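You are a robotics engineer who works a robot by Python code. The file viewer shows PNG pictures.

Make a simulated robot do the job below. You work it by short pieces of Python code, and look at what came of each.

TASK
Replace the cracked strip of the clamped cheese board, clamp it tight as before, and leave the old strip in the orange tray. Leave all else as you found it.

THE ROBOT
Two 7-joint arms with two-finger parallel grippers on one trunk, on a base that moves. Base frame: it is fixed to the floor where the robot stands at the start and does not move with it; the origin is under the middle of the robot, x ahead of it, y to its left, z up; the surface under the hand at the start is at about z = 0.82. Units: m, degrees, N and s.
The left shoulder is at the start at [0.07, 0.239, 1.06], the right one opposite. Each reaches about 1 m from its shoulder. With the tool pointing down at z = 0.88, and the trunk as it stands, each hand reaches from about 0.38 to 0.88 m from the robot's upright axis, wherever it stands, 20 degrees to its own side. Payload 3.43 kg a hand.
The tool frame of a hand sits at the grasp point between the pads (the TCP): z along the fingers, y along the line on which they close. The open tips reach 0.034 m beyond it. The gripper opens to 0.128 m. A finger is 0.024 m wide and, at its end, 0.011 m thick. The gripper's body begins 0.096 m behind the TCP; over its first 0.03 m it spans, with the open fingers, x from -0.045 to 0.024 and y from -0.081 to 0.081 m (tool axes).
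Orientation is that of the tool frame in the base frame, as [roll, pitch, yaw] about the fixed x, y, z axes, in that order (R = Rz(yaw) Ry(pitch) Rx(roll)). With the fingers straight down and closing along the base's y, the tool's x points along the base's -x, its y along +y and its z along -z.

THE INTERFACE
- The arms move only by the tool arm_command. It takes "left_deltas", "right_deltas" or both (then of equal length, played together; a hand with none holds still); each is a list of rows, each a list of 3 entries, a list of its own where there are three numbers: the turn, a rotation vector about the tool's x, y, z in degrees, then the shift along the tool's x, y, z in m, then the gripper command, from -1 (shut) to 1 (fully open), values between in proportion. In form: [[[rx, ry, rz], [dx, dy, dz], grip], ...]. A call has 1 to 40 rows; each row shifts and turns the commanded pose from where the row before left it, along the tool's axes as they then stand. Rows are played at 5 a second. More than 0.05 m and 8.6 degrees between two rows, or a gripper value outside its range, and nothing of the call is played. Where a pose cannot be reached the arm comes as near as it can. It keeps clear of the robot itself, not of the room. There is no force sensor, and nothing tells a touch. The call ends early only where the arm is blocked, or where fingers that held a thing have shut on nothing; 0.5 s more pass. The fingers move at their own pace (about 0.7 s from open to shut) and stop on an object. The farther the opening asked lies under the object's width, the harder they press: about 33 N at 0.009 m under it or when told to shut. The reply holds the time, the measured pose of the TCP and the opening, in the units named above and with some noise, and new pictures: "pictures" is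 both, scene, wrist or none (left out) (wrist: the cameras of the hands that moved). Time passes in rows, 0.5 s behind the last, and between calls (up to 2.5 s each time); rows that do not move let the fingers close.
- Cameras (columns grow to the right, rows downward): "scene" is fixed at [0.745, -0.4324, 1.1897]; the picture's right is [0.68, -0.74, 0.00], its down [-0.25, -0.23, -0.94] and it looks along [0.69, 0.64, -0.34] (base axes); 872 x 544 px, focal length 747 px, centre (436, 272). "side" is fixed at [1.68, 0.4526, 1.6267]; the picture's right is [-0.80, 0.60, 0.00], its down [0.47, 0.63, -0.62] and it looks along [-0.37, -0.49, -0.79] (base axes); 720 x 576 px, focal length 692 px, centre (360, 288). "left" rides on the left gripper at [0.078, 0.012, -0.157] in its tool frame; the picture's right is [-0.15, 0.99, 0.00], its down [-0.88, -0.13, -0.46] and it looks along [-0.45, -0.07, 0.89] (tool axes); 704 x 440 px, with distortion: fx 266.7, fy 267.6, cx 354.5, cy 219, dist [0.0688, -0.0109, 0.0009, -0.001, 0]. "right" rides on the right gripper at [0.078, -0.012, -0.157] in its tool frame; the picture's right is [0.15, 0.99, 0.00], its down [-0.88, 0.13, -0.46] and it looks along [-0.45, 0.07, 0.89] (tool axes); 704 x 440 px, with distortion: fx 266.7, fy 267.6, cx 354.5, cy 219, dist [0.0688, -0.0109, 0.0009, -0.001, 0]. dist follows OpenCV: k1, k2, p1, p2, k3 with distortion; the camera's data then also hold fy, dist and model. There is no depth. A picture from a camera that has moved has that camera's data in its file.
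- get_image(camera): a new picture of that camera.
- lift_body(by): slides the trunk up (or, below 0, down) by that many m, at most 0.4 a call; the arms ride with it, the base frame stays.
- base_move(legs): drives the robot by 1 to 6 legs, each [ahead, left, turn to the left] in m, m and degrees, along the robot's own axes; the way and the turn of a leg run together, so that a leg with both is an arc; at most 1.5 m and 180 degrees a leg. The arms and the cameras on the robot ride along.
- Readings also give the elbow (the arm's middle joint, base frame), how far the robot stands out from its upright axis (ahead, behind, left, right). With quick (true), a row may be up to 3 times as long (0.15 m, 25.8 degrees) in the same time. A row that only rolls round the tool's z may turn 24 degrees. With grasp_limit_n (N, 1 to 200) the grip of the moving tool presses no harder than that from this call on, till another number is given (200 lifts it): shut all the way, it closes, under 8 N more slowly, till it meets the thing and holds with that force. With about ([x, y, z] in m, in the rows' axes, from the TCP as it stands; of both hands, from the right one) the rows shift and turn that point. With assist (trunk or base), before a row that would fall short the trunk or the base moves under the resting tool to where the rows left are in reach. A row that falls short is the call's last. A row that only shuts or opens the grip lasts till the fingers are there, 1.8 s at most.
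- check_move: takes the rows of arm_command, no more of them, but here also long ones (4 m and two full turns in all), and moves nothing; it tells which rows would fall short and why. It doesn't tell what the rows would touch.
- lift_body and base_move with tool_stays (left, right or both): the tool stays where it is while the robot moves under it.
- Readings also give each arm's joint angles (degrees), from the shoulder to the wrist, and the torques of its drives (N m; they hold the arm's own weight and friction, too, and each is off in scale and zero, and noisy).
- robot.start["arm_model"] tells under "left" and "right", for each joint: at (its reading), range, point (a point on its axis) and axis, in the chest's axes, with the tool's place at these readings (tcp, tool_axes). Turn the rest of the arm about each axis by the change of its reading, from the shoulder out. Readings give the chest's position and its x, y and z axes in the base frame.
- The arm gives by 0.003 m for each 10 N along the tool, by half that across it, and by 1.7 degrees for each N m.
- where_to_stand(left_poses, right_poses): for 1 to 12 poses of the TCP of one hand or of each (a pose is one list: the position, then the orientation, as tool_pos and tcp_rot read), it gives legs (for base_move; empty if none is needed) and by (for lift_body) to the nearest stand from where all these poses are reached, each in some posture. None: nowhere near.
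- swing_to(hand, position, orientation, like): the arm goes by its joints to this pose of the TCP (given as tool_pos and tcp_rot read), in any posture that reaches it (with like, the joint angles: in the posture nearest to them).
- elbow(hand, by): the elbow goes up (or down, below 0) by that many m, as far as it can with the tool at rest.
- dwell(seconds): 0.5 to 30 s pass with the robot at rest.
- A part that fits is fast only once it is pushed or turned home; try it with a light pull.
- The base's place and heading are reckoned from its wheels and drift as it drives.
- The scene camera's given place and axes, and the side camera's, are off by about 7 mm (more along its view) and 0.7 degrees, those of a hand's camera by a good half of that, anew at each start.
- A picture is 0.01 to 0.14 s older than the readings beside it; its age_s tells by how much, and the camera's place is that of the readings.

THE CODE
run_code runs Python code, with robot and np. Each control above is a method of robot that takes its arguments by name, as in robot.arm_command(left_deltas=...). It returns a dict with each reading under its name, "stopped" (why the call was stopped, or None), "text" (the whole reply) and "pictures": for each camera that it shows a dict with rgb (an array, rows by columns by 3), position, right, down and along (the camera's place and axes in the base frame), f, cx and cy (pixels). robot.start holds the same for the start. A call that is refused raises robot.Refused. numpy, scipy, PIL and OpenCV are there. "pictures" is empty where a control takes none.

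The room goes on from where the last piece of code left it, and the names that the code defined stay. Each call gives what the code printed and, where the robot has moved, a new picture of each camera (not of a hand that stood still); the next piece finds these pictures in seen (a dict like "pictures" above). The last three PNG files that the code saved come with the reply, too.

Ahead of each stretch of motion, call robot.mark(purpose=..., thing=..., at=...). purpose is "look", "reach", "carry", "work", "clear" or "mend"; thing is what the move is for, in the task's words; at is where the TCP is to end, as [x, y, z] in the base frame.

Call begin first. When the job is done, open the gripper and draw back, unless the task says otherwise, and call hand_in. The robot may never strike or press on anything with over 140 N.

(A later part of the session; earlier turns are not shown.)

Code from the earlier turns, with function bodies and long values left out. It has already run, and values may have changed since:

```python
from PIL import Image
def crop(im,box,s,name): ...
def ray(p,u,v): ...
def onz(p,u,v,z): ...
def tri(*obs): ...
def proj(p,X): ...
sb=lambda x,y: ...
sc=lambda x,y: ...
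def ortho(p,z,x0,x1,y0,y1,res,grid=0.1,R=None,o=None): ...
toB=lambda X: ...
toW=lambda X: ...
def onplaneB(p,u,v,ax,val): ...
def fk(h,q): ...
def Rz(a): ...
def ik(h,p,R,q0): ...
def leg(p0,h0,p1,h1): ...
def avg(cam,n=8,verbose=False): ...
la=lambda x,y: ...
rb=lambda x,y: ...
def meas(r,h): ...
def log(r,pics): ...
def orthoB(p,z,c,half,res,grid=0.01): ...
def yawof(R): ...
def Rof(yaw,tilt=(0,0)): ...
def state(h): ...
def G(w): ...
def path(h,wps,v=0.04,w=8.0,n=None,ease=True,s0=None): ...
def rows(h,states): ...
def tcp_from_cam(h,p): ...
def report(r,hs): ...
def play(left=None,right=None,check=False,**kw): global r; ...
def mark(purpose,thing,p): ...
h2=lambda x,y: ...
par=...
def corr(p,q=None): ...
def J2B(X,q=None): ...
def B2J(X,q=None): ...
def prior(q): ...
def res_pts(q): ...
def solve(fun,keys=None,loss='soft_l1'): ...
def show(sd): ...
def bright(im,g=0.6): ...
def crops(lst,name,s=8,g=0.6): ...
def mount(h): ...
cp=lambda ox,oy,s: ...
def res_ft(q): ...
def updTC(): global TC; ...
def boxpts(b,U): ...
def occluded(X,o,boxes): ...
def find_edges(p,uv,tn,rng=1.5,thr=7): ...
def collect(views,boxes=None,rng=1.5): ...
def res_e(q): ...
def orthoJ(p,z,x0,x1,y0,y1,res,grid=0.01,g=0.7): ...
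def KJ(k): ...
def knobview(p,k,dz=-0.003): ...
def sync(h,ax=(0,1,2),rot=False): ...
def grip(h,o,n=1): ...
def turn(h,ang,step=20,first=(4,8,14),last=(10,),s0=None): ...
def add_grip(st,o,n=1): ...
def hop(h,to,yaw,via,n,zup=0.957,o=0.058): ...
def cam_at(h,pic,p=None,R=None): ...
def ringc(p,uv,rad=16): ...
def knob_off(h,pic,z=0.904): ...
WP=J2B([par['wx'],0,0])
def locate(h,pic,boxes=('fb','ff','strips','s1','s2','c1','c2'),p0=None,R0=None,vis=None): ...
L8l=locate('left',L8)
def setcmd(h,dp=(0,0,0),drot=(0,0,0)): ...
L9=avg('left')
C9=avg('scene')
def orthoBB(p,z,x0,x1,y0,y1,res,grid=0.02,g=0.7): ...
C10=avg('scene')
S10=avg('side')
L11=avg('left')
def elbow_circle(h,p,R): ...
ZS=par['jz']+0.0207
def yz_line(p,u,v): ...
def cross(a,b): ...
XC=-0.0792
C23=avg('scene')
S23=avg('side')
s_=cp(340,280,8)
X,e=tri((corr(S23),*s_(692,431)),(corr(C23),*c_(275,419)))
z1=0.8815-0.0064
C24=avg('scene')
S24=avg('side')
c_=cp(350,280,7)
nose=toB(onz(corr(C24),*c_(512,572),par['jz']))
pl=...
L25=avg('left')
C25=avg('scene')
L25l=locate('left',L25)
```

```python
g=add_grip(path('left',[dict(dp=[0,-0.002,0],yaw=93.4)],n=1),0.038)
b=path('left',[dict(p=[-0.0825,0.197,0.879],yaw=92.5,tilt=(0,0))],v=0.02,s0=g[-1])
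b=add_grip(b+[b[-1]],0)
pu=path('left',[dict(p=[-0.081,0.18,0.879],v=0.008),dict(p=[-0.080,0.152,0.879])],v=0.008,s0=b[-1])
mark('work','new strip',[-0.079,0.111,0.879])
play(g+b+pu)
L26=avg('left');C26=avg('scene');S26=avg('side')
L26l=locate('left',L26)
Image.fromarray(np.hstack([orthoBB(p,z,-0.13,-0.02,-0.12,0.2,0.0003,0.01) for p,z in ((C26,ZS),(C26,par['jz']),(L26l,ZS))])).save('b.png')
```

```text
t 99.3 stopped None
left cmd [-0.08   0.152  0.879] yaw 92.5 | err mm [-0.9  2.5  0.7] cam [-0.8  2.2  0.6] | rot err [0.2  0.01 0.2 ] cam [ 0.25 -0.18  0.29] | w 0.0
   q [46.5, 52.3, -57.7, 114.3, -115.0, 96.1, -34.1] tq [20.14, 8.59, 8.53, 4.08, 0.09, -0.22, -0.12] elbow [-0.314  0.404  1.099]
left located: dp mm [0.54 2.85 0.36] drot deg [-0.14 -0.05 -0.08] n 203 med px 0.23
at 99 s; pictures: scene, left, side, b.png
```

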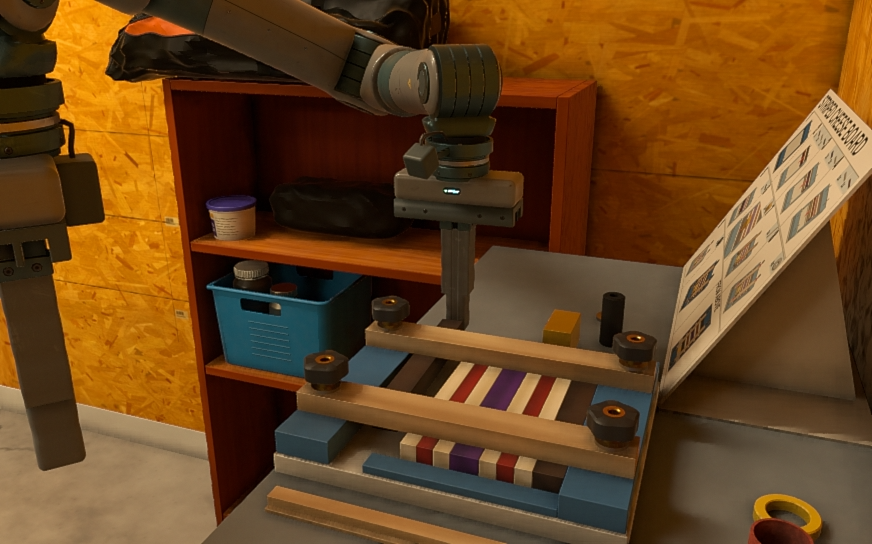

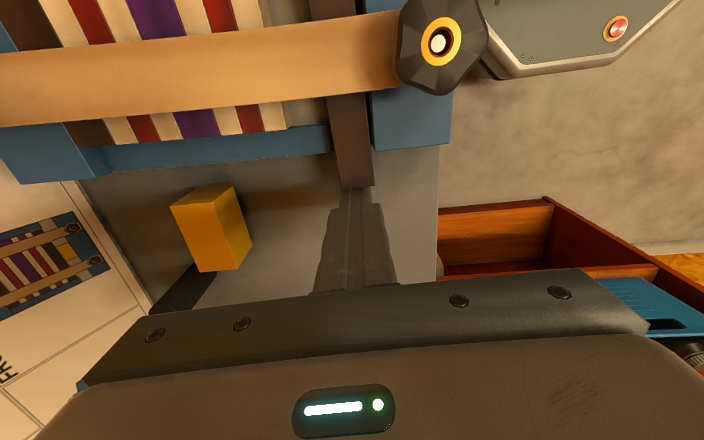

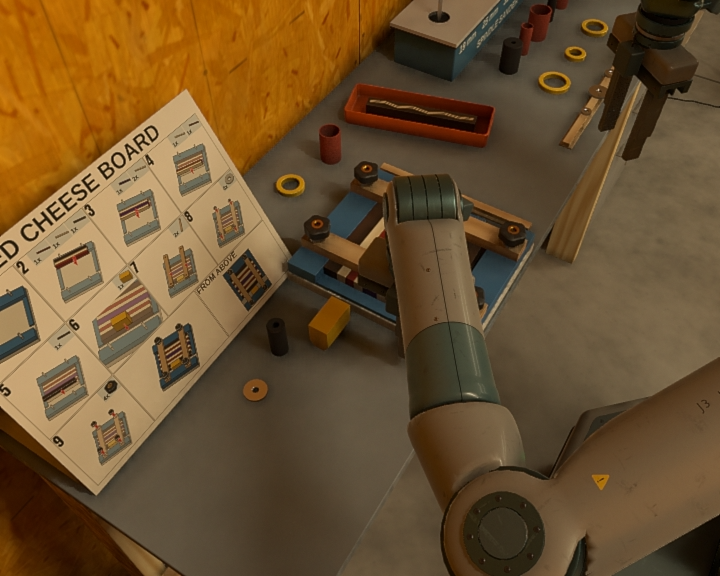

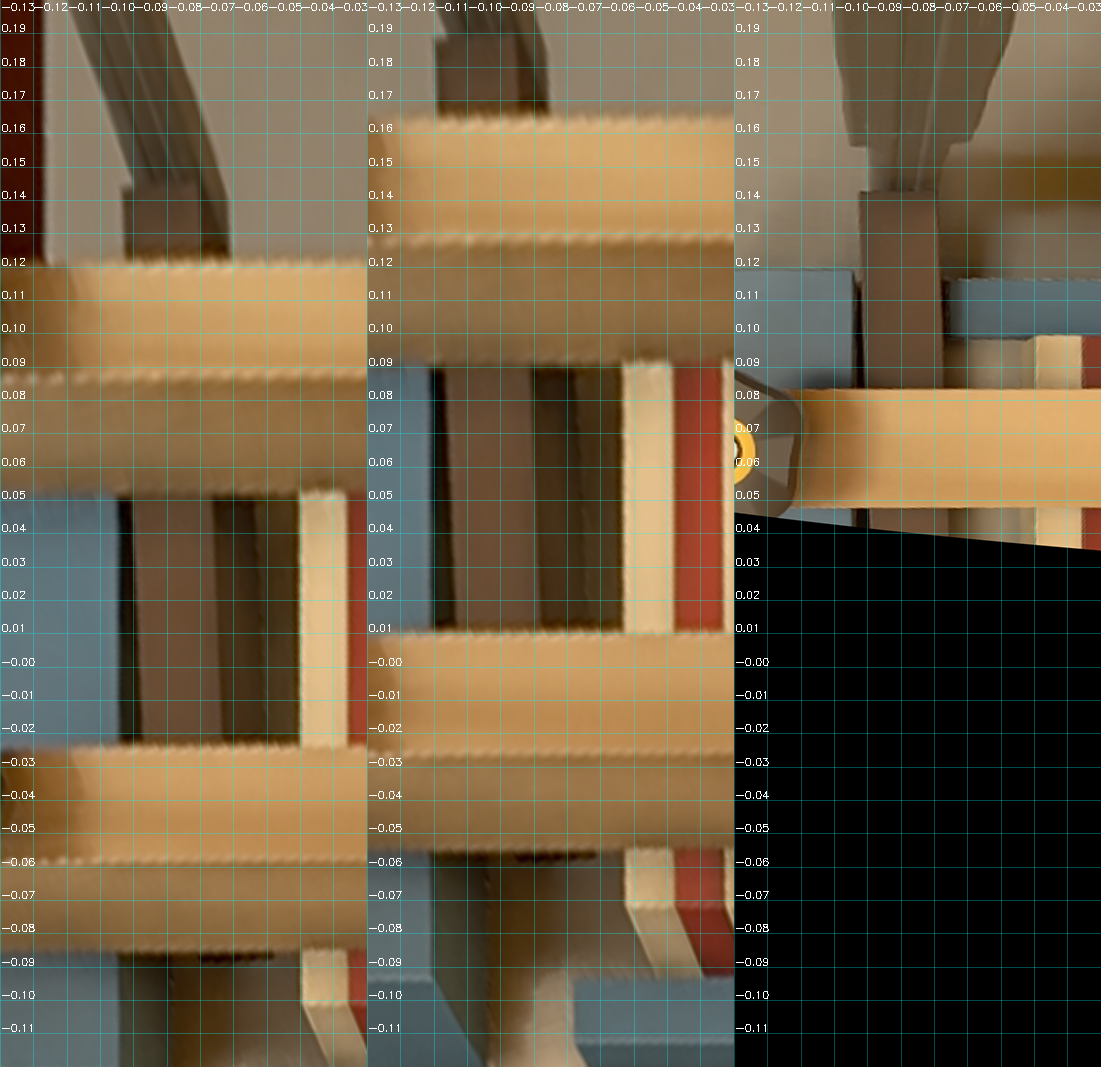

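```python
play(path('left',[dict(p=[-0.0795,0.125,0.879],v=0.009),dict(p=[-0.0792,0.1078,0.879],v=0.005)]))
L27=avg('left');C27=avg('scene');S27=avg('side')
L27l=locate('left',L27)
Image.fromarray(np.hstack([orthoBB(p,z,-0.13,-0.02,-0.13,0.14,0.0003,0.01) for p,z in ((C27,ZS),(L27l,ZS),(L27l,par['jz']+0.007))])).save('b.png')
crops([(L27,(270,130,430,240))],'a.png',8)
```

```text
t 101.5 stopped None
left cmd [-0.0792  0.1078  0.879 ] yaw 92.5 | err mm [-1.1  1.3  0.7] cam [0.7 2.1 0.3] | rot err [0.2  0.01 0.2 ] cam [ 0.09 -0.07  0.23] | w 0.0
   q [47.7, 47.0, -59.2, 114.9, -116.5, 98.8, -29.3] tq [21.34, 6.89, 8.18, 4.85, 0.22, -0.27, -0.12] elbow [-0.288  0.377  1.078]
left located: dp mm [ 0.59  2.19 -0.22] drot deg [-0.17 -0.09 -0.08] n 309 med px 0.21
at 102 s; pictures: scene, left, side, b.png, a.png
```

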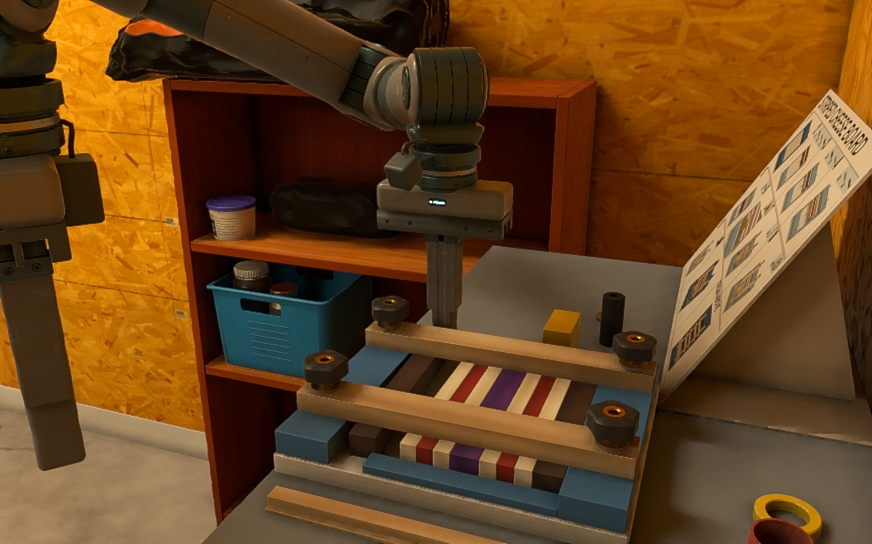

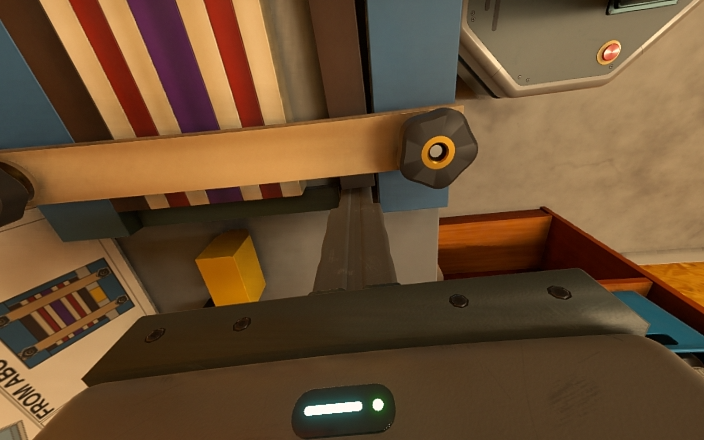

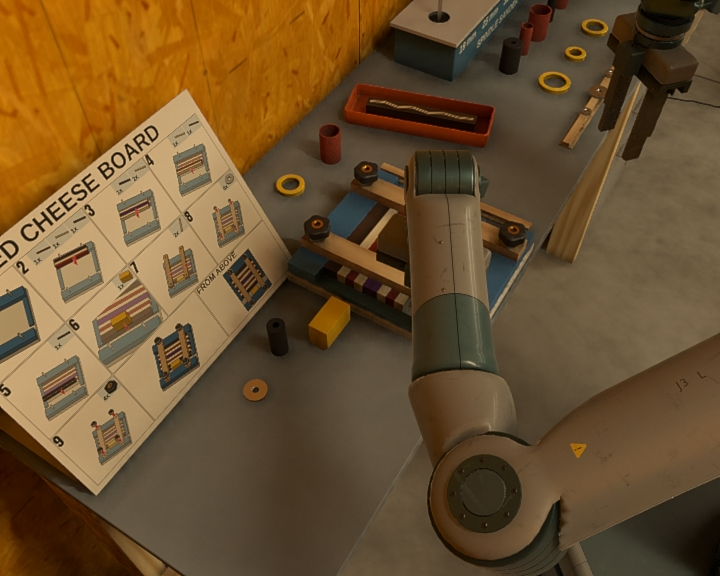

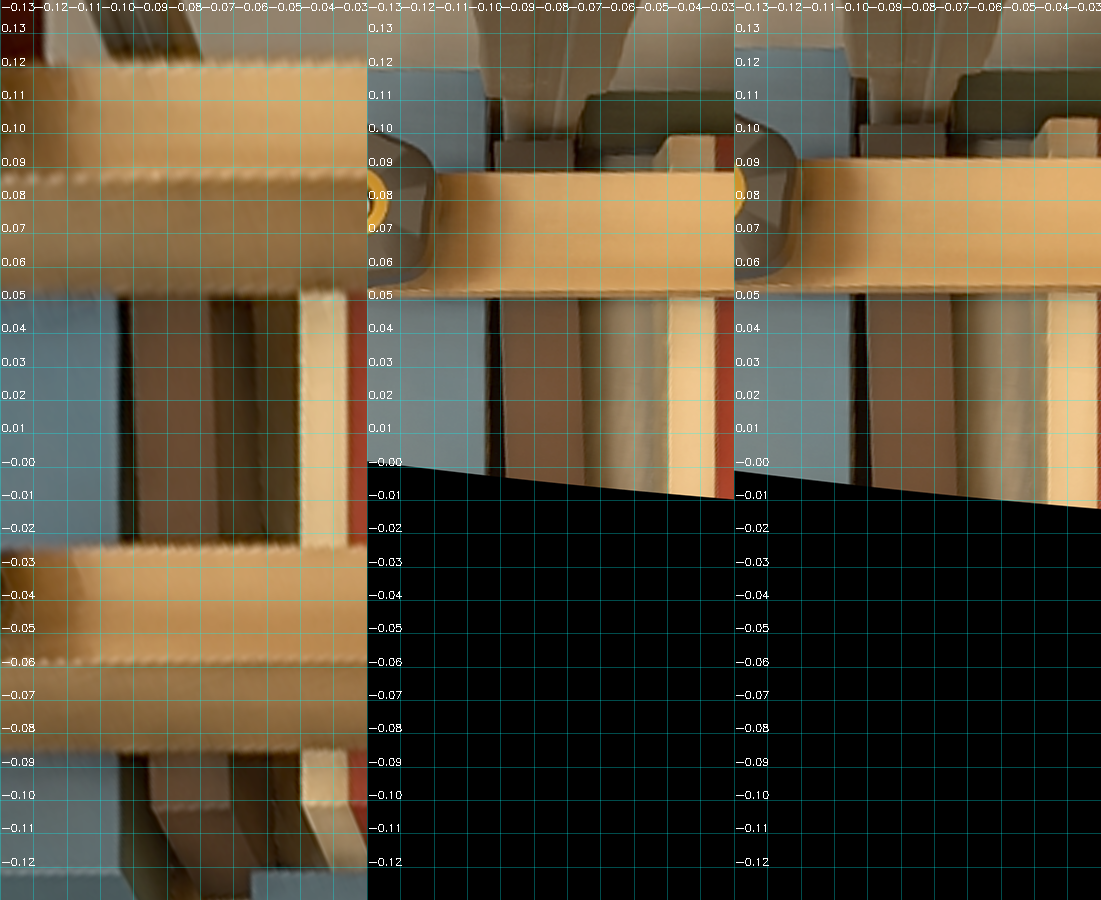

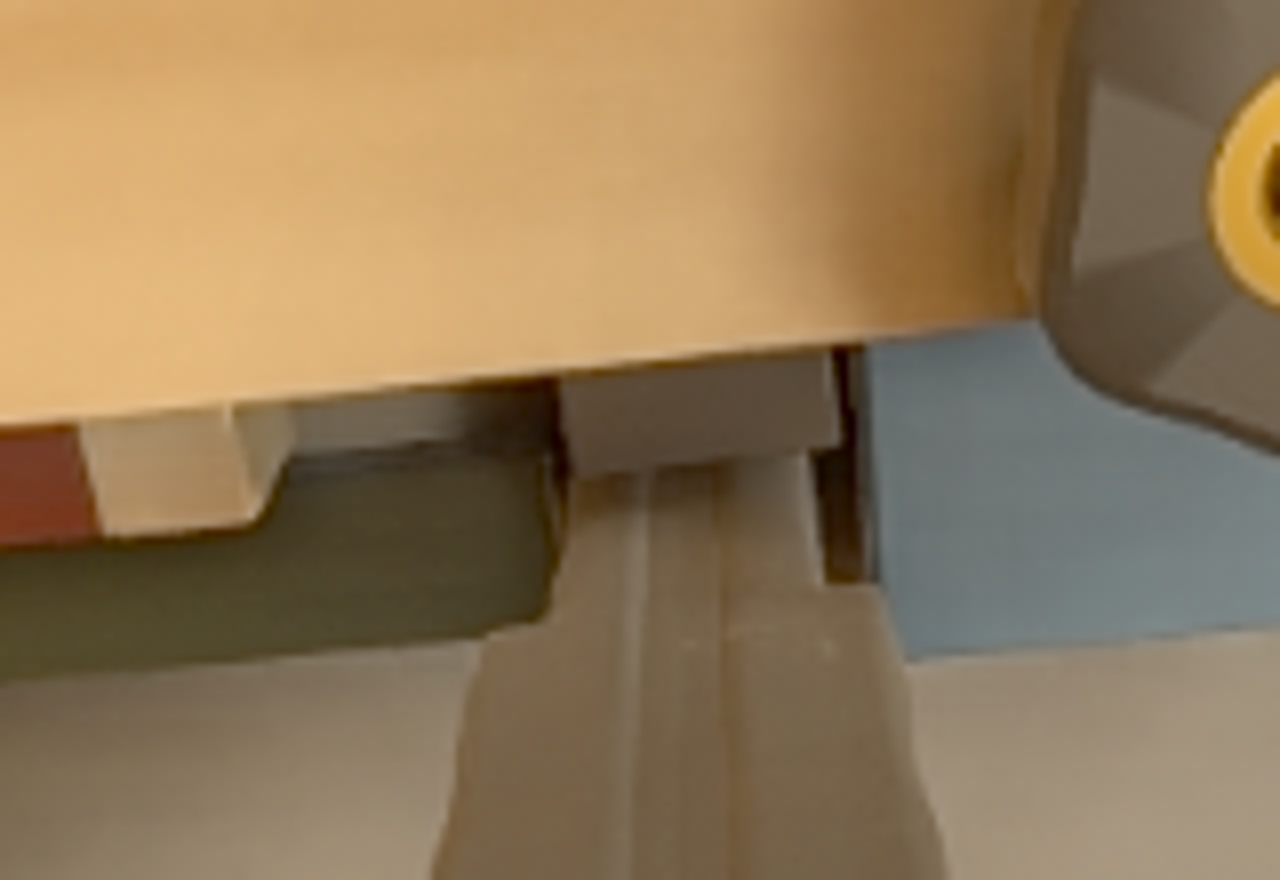

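```python
setcmd('left',(0.2,1.5,0.2),(0,-0.05,0.1))
ZD=ZS+0.034-0.003
d0=path('left',[dict(dp=[0,0.004,0.004],v=0.008),dict(p=[-0.078,0.113,0.922]),dict(p=[-0.074,0.06,0.934]),dict(p=[-0.0795,0.006,0.915],yaw=92),dict(p=[-0.080,0.003,ZD+0.007],v=0.012),dict(p=[-0.080,0.003,ZD],v=0.004)],v=0.025)
d1=path('left',[dict(p=[-0.0505,0.0035,ZD],yaw=90.1)],v=0.0035,s0=d0[-1])
mark('work','new strip',d1[-1][:3])
play(d0+[d0[-1]]+d1)
L28=avg('left');C28=avg('scene');S28=avg('side')
L28l=locate('left',L28)
Image.fromarray(np.hstack([orthoBB(p,z,-0.13,-0.0,-0.13,0.14,0.0003,0.01) for p,z in ((C28,ZS),(L28l,ZS),(S28,ZS),(L8l,ZS))])).save('b.png')
crops([(C28,(350,330,530,470))],'a.png',7)
```

```text
t 106.6 stopped None
left cmd [-0.0505  0.0035  0.8906] yaw 90.1 | err mm [-3.   0.2  3.4] cam [-3.2 -0.2  3.9] | rot err [-0.1   0.35 -0.  ] cam [-0.07  0.34  0.06] | w 0.0
   q [60.3, 35.5, -72.9, 109.4, -112.8, 96.6, -21.0] tq [23.07, 3.65, 7.67, 0.7, -1.56, -1.18, -0.31] elbow [-0.204  0.307  1.107]
left located: dp mm [-4.35  0.07  3.61] drot deg [-0.45  0.27 -0.32] n 328 med px 0.16
at 107 s; pictures: scene, left, side, b.png, a.png
```

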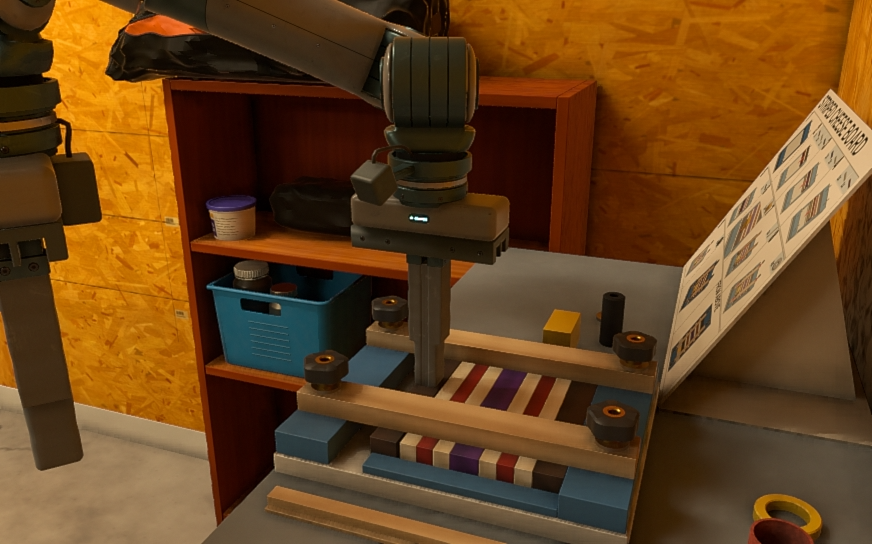

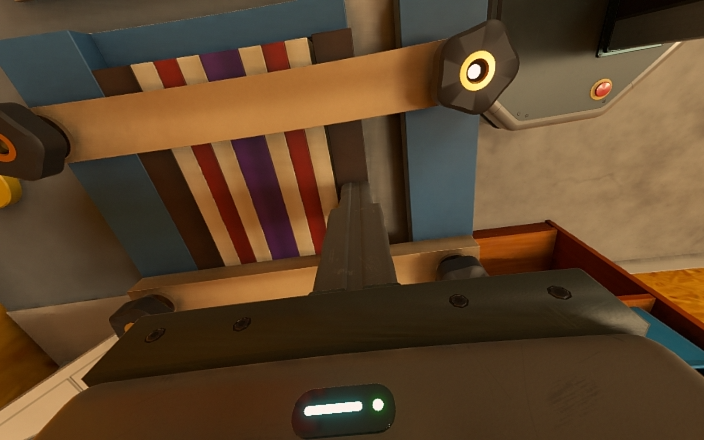

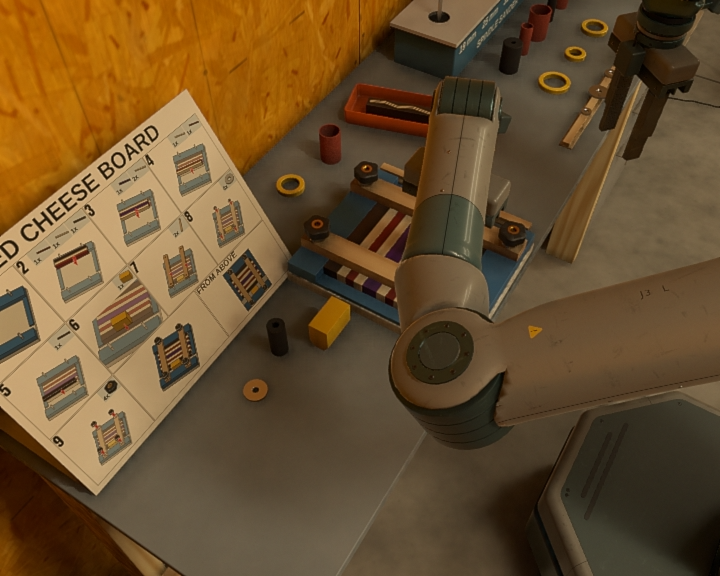

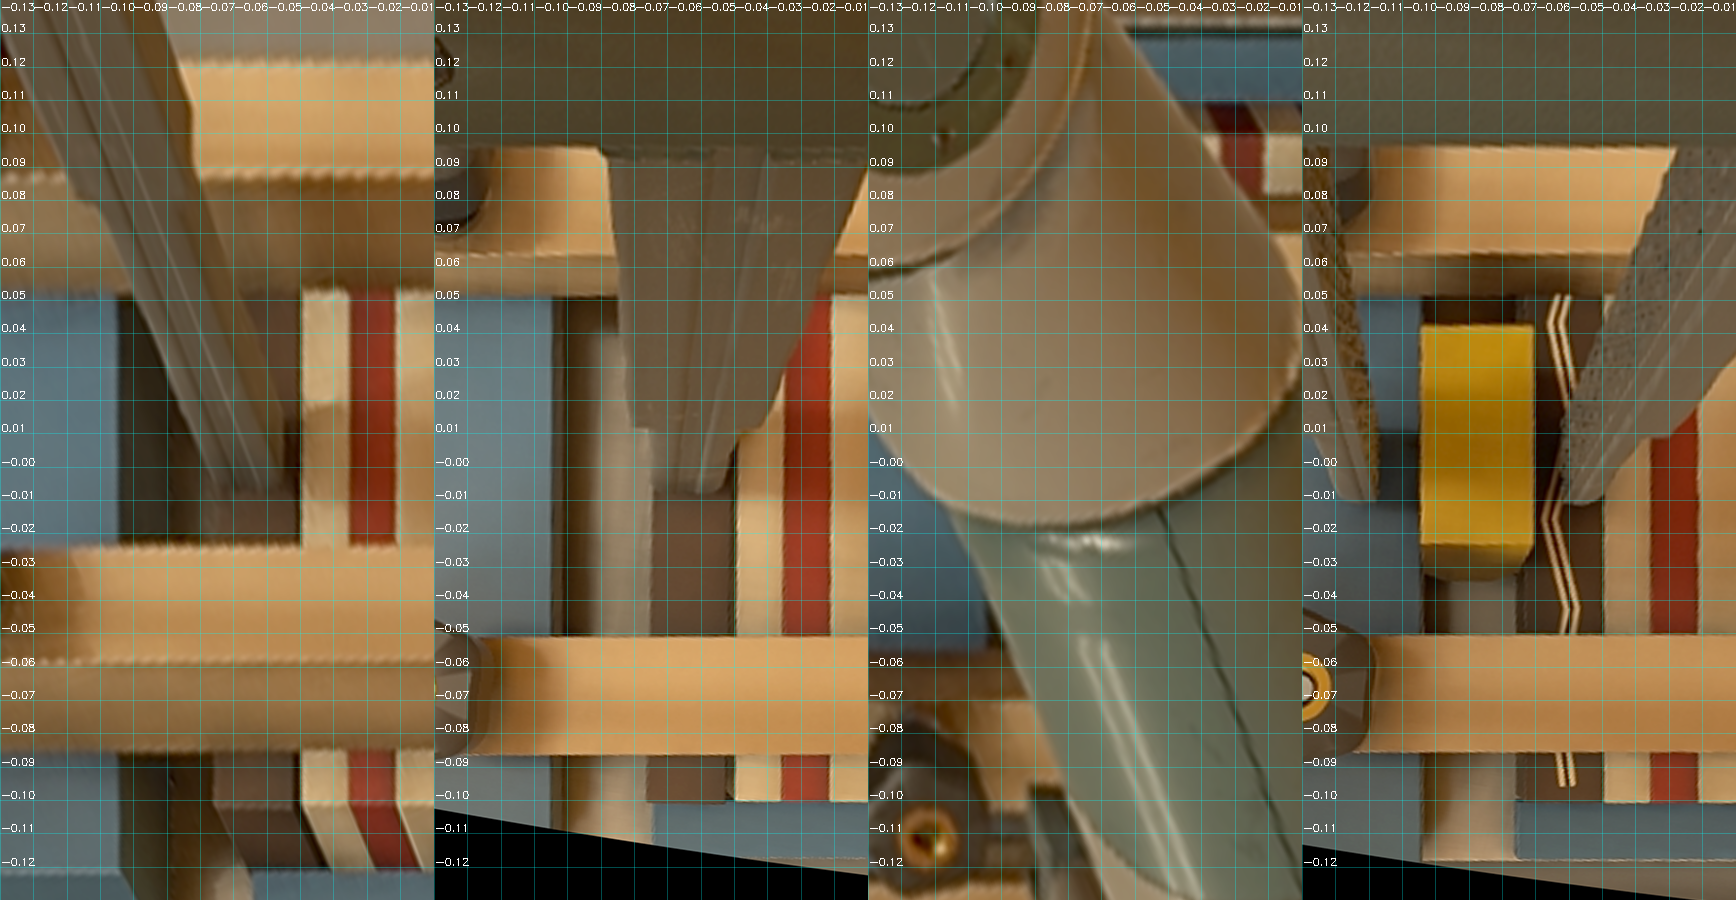

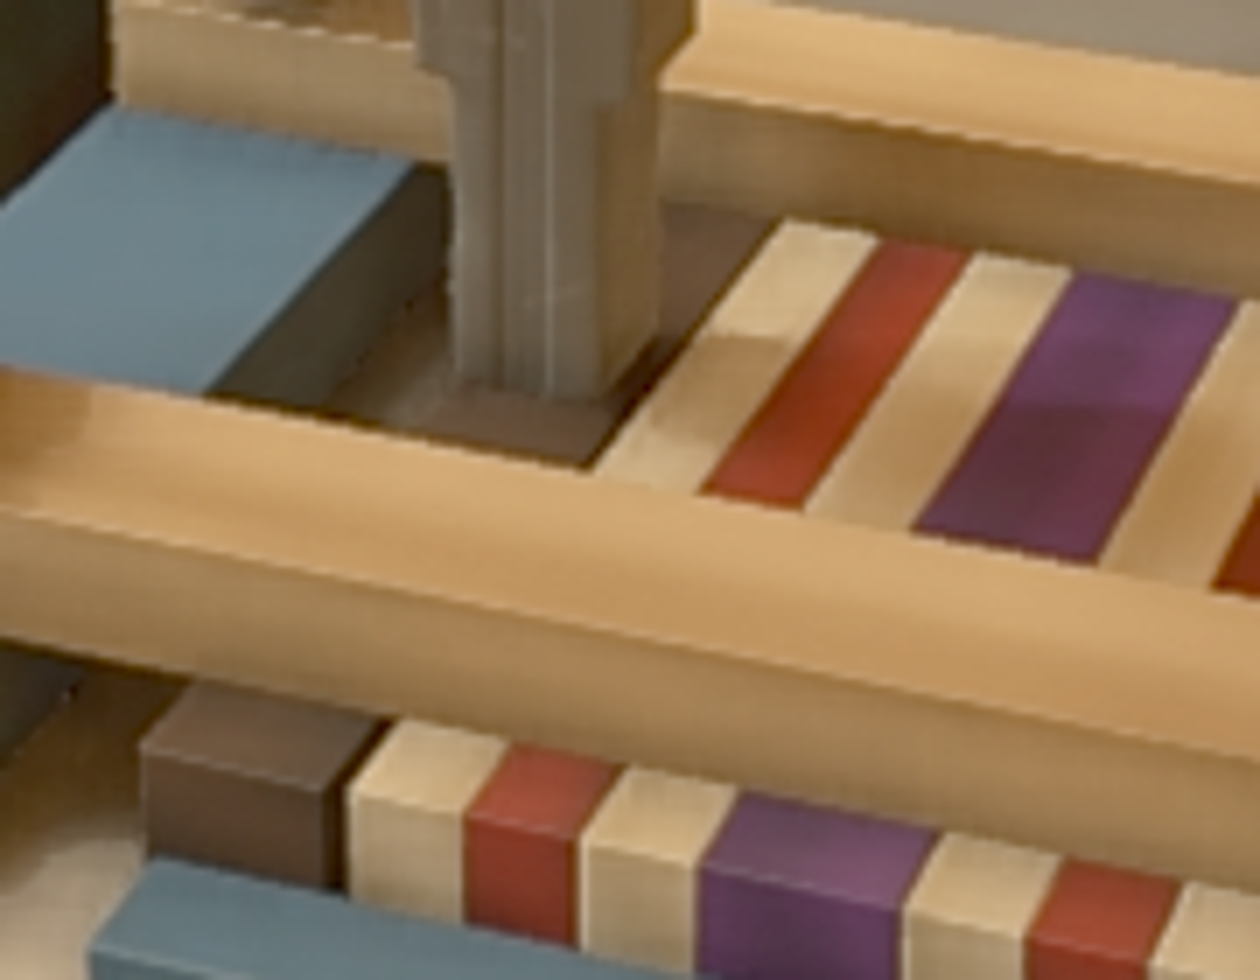

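```python
d1=path('left',[dict(dp=[0.0022,0.001,0],yaw=91.5)],n=3)
play(d1)
mark('reach','wedge',[0.035,0.170,0.882])
pl=path('left',[dict(dp=[-0.003,0,0.008],v=0.006),dict(p=[-0.048,0.012,0.93]),dict(p=[0.0,0.10,0.945],o=0.048),dict(p=[0.0345,0.168,0.915],yaw=90.1),dict(p=[0.0348,0.170,0.882],v=0.014)],v=0.03)
play(pl)
L29=avg('left');C29=avg('scene');S29=avg('side')
L29l=locate('left',L29)
Image.fromarray(np.hstack([orthoBB(p,z,-0.13,-0.0,-0.13,0.14,0.0003,0.01) for p,z in ((C29,ZS),(C10,ZS),(S29,ZS),(S10,ZS))])).save('b.png')
crops([(L29,(290,135,430,255)),(L11,(290,135,430,255))],'a.png',6)
crops([(L29,(220,10,560,145)),(L11,(220,10,560,145))],'c.png',4)
```

```text
t 107.4 stopped None
left cmd [-0.0483  0.0045  0.8906] yaw 91.5 | err mm [-2.9 -2.4  3.5] cam [-4.8 -2.2  2.4] | rot err [-0.    0.25 -0.5 ] cam [-0.21  0.25 -0.43] | w 0.0
   q [60.3, 35.4, -72.8, 109.1, -112.8, 96.6, -20.4] tq [22.53, 4.38, 7.98, 0.73, -1.9, -1.11, -0.2] elbow [-0.206  0.306  1.104]
t 110.6 stopped None
left cmd [0.0348 0.17   0.882 ] yaw 90.1 | err mm [-1.8 -1.1 -0.4] cam [-0.7 -0.3 -0.2] | rot err [ 0.2  -0.05 -0.  ] cam [ 0.23 -0.06  0.12] | w 0.0477
   q [61.6, 46.0, -69.9, 91.4, -109.7, 89.3, -47.8] tq [25.01, 6.81, 9.53, 2.91, 0.02, -0.1, -0.2] elbow [-0.243  0.367  1.136]
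left located: dp mm [-0.7  -1.39 -0.28] drot deg [-0.54 -0.38 -0.06] n 251 med px 0.25
at 111 s; pictures: scene, left, side, b.png, a.png, c.png
```

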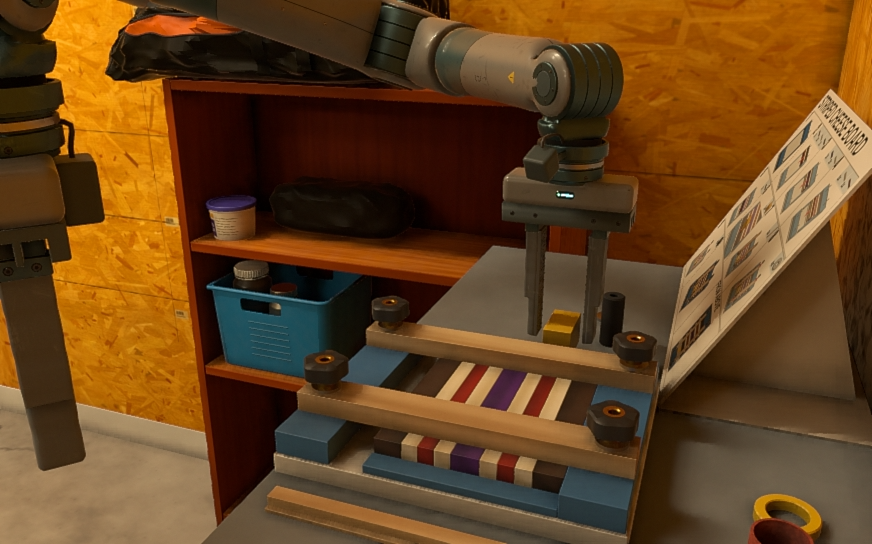

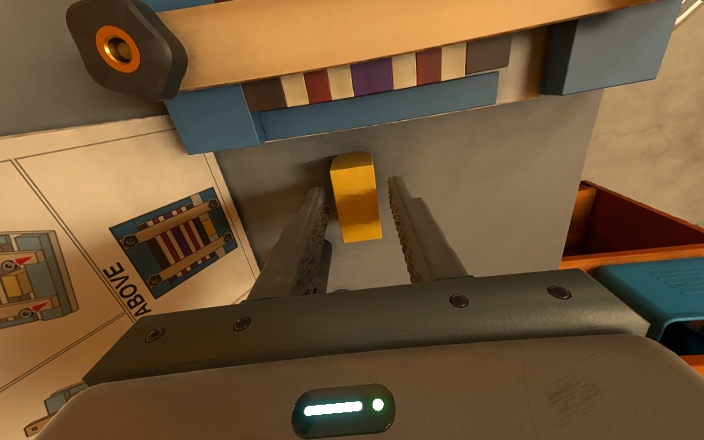

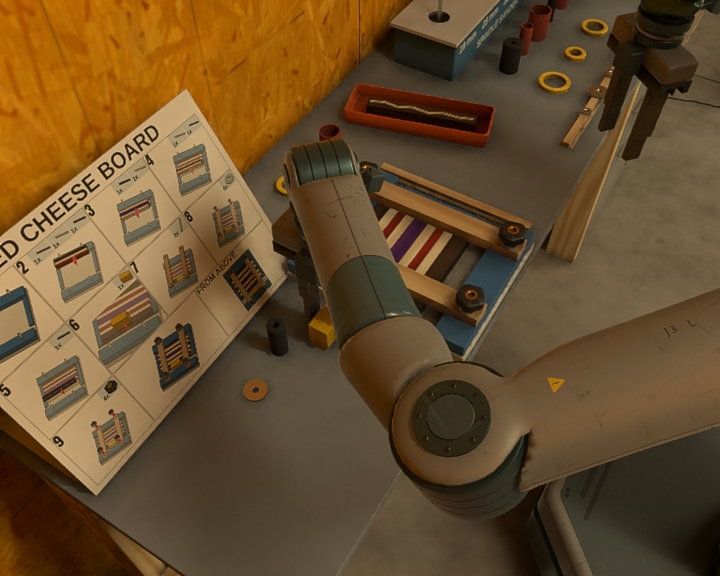

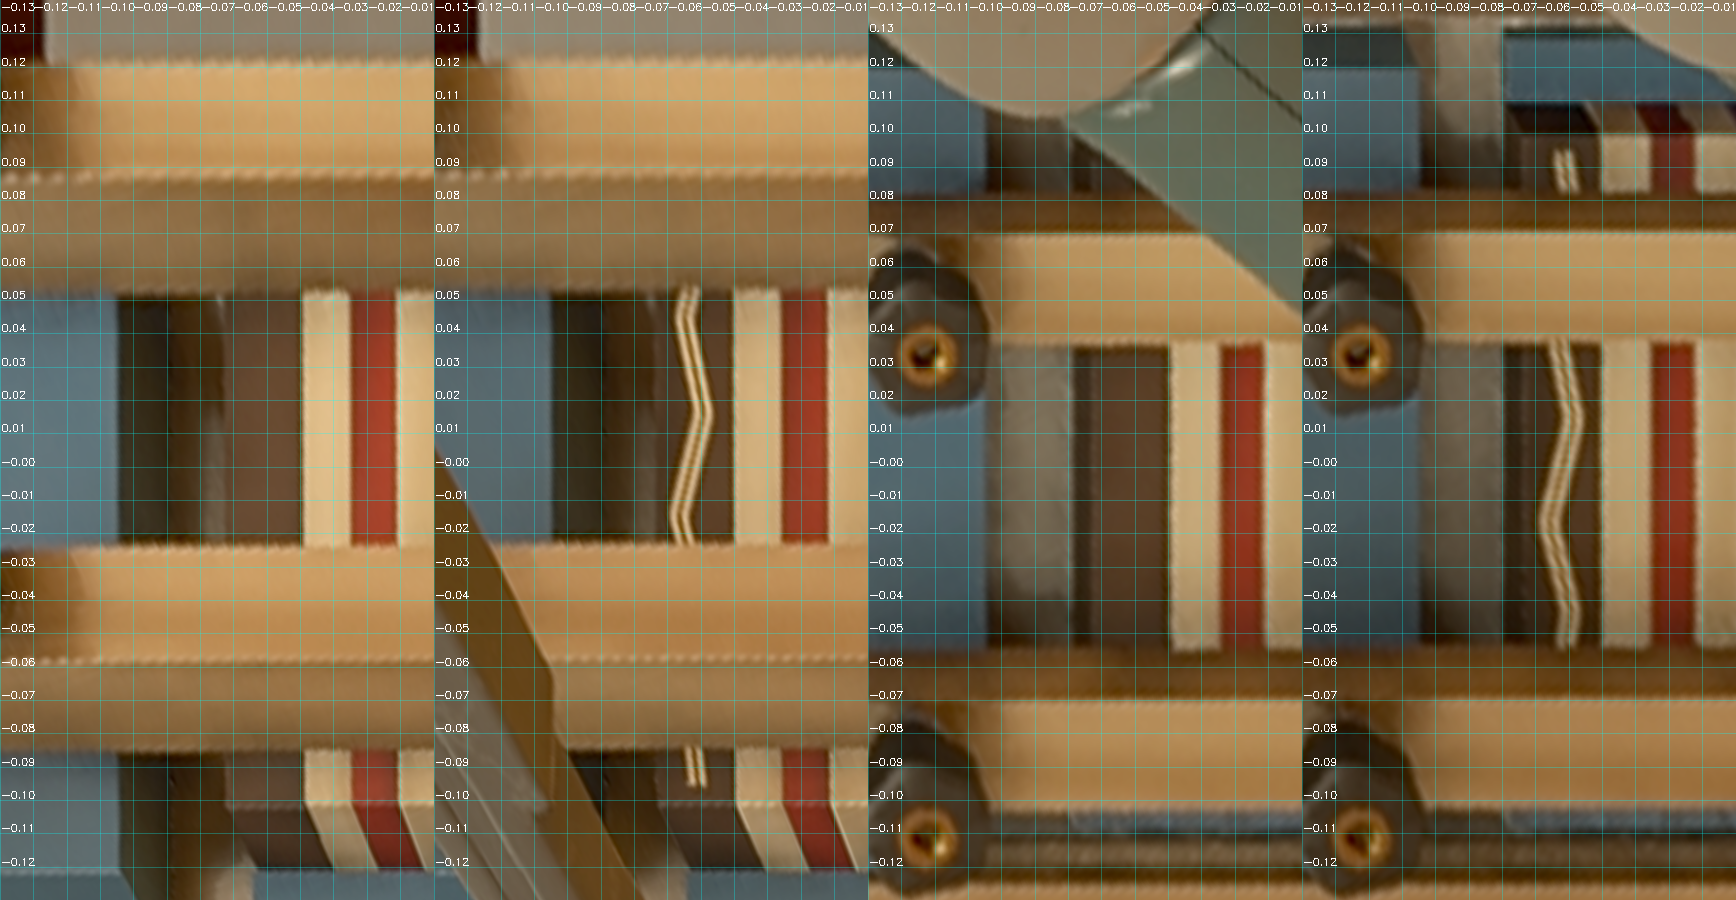

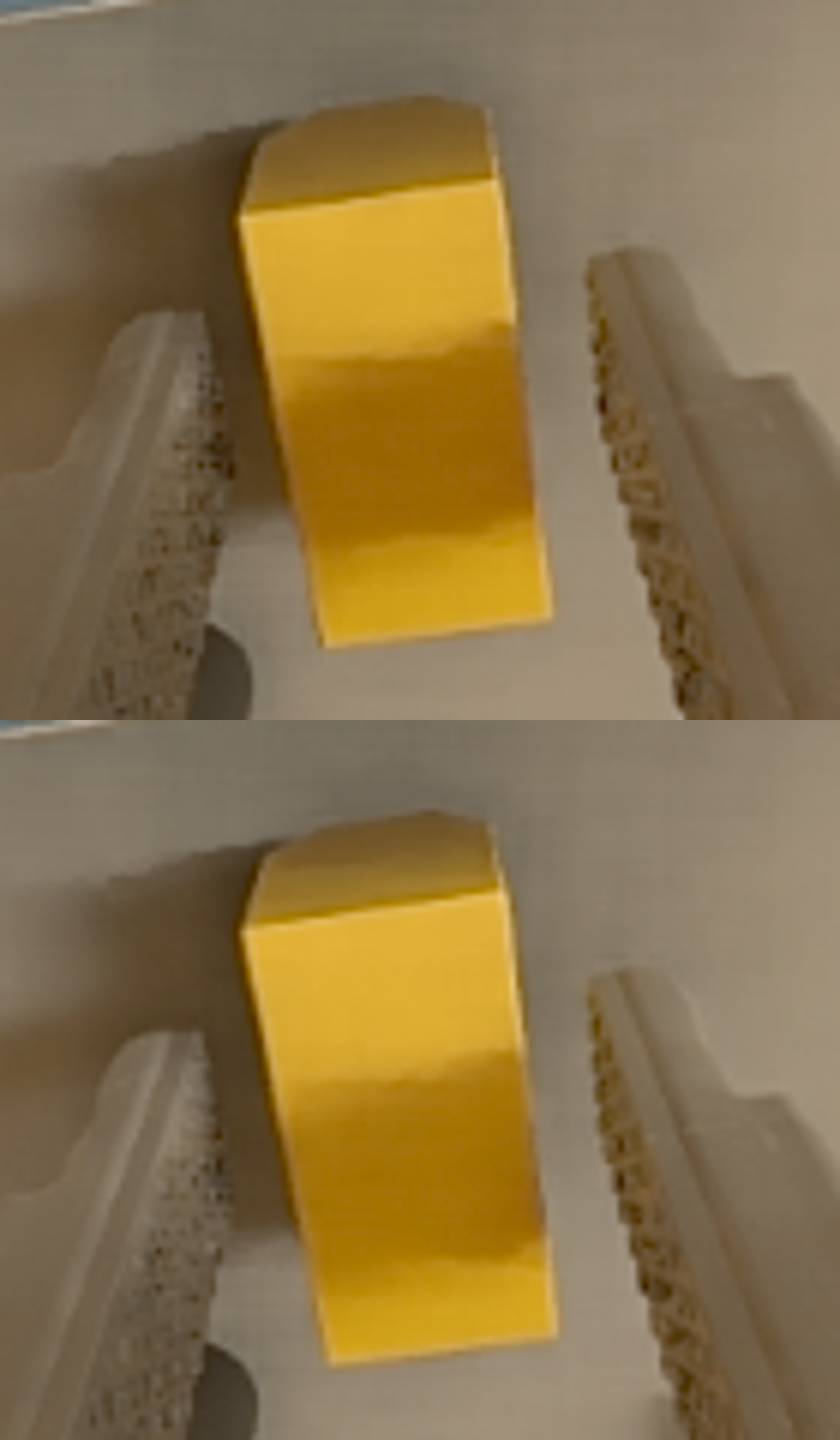

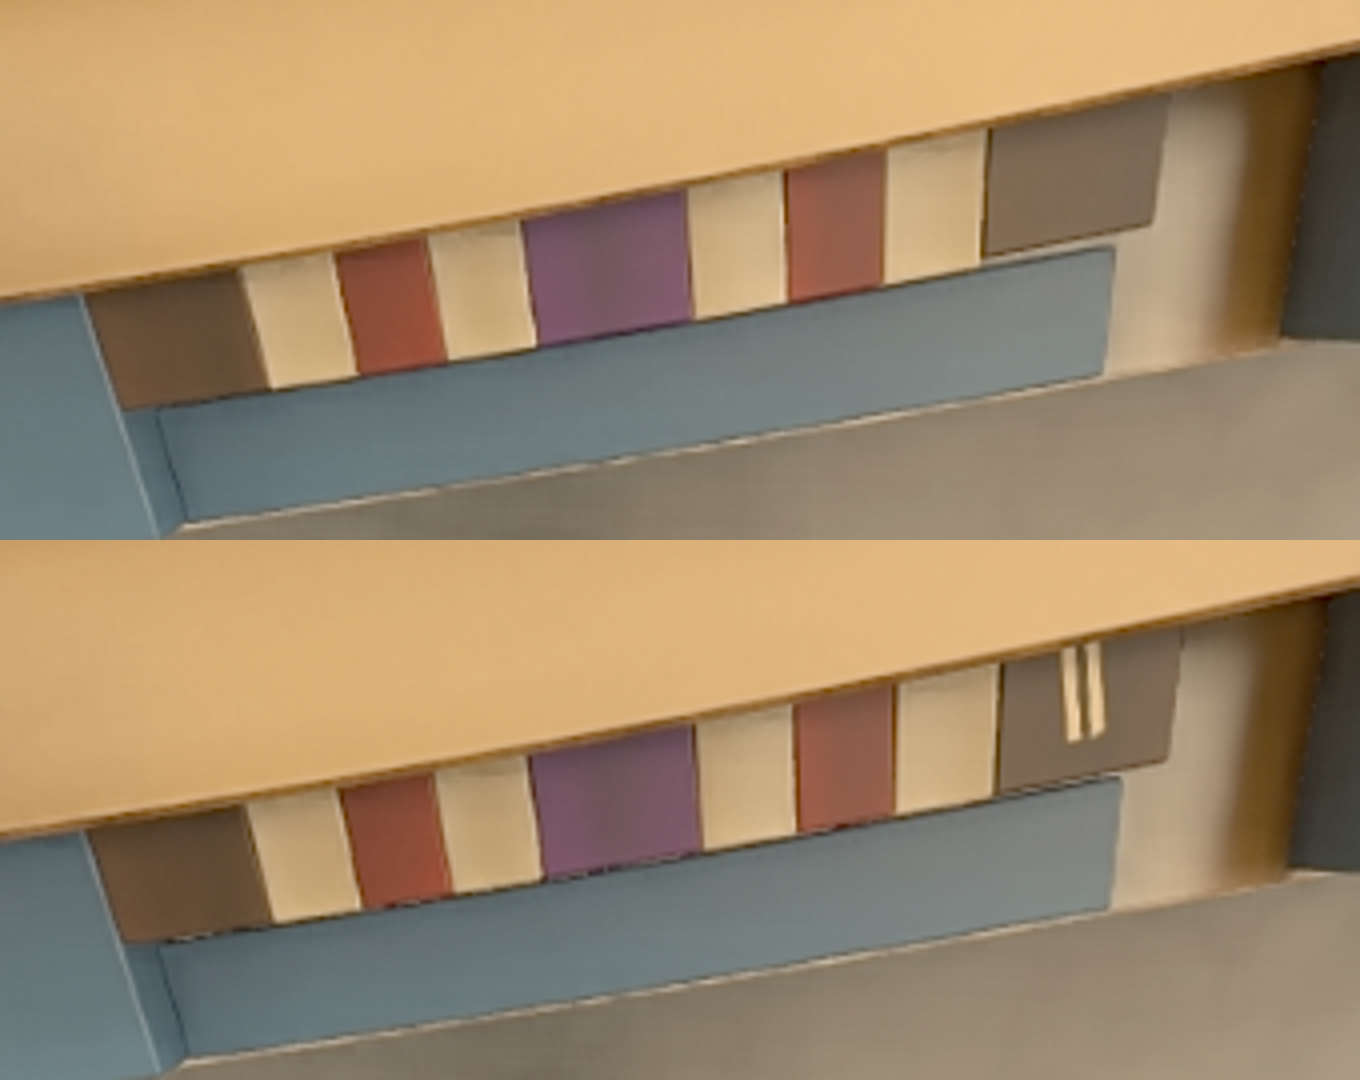

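```python
setcmd('left',(-0.7,-0.6,-0.1),(0.1,-0.08,0.03))
g=add_grip(path('left',[dict(p=[0.0348,0.170,0.882],tilt=(0,0),yaw=90.1,o=0.04)],n=1),0)
pl=path('left',[dict(dp=[0,0,0.03],v=0.02),dict(p=[0.02,0.14,0.96]),dict(p=[-0.055,0.02,0.962]),dict(p=[WP[0],WP[1],0.932]),dict(p=[WP[0],WP[1],0.914],v=0.008)],v=0.032,s0=g[-1])
mark('carry','wedge',[WP[0],WP[1],0.900])
play(g+pl)
L30=avg('left');C30=avg('scene')
FX=('fb','ff','strips','s1','s2')
L30l=locate('left',L30,FX); L9l=locate('left',L9,FX)
crops([(L30,(250,10,460,250))],'a.png',4);crops([(L9,(250,10,460,250))],'b.png',4)
crops([(C30,(350,310,530,400)),(C9,(350,310,530,400))],'c.png',6)
```

```text
t 114.4 stopped None
left cmd [-0.079 -0.001  0.914] yaw 90.1 | err mm [-0.2 -0.6  2.5] cam [-0.3  1.   1.3] | rot err [-0.2  0.3 -0. ] cam [-0.04  0.3   0.04] | w 0.0288
   q [61.2, 36.4, -72.4, 115.4, -110.9, 99.1, -16.3] tq [23.85, 3.99, 9.02, 3.35, -0.08, -0.09, -0.18] elbow [-0.204  0.313  1.112]
left located: dp mm [-1.08 -0.08  0.68] drot deg [ 0.28 -0.16 -0.17] n 227 med px 0.35
left located: dp mm [-0.3   0.49  0.33] drot deg [ 0.09 -0.13 -0.01] n 249 med px 0.29
at 114 s; pictures: scene, left, side, a.png, b.png, c.png
```

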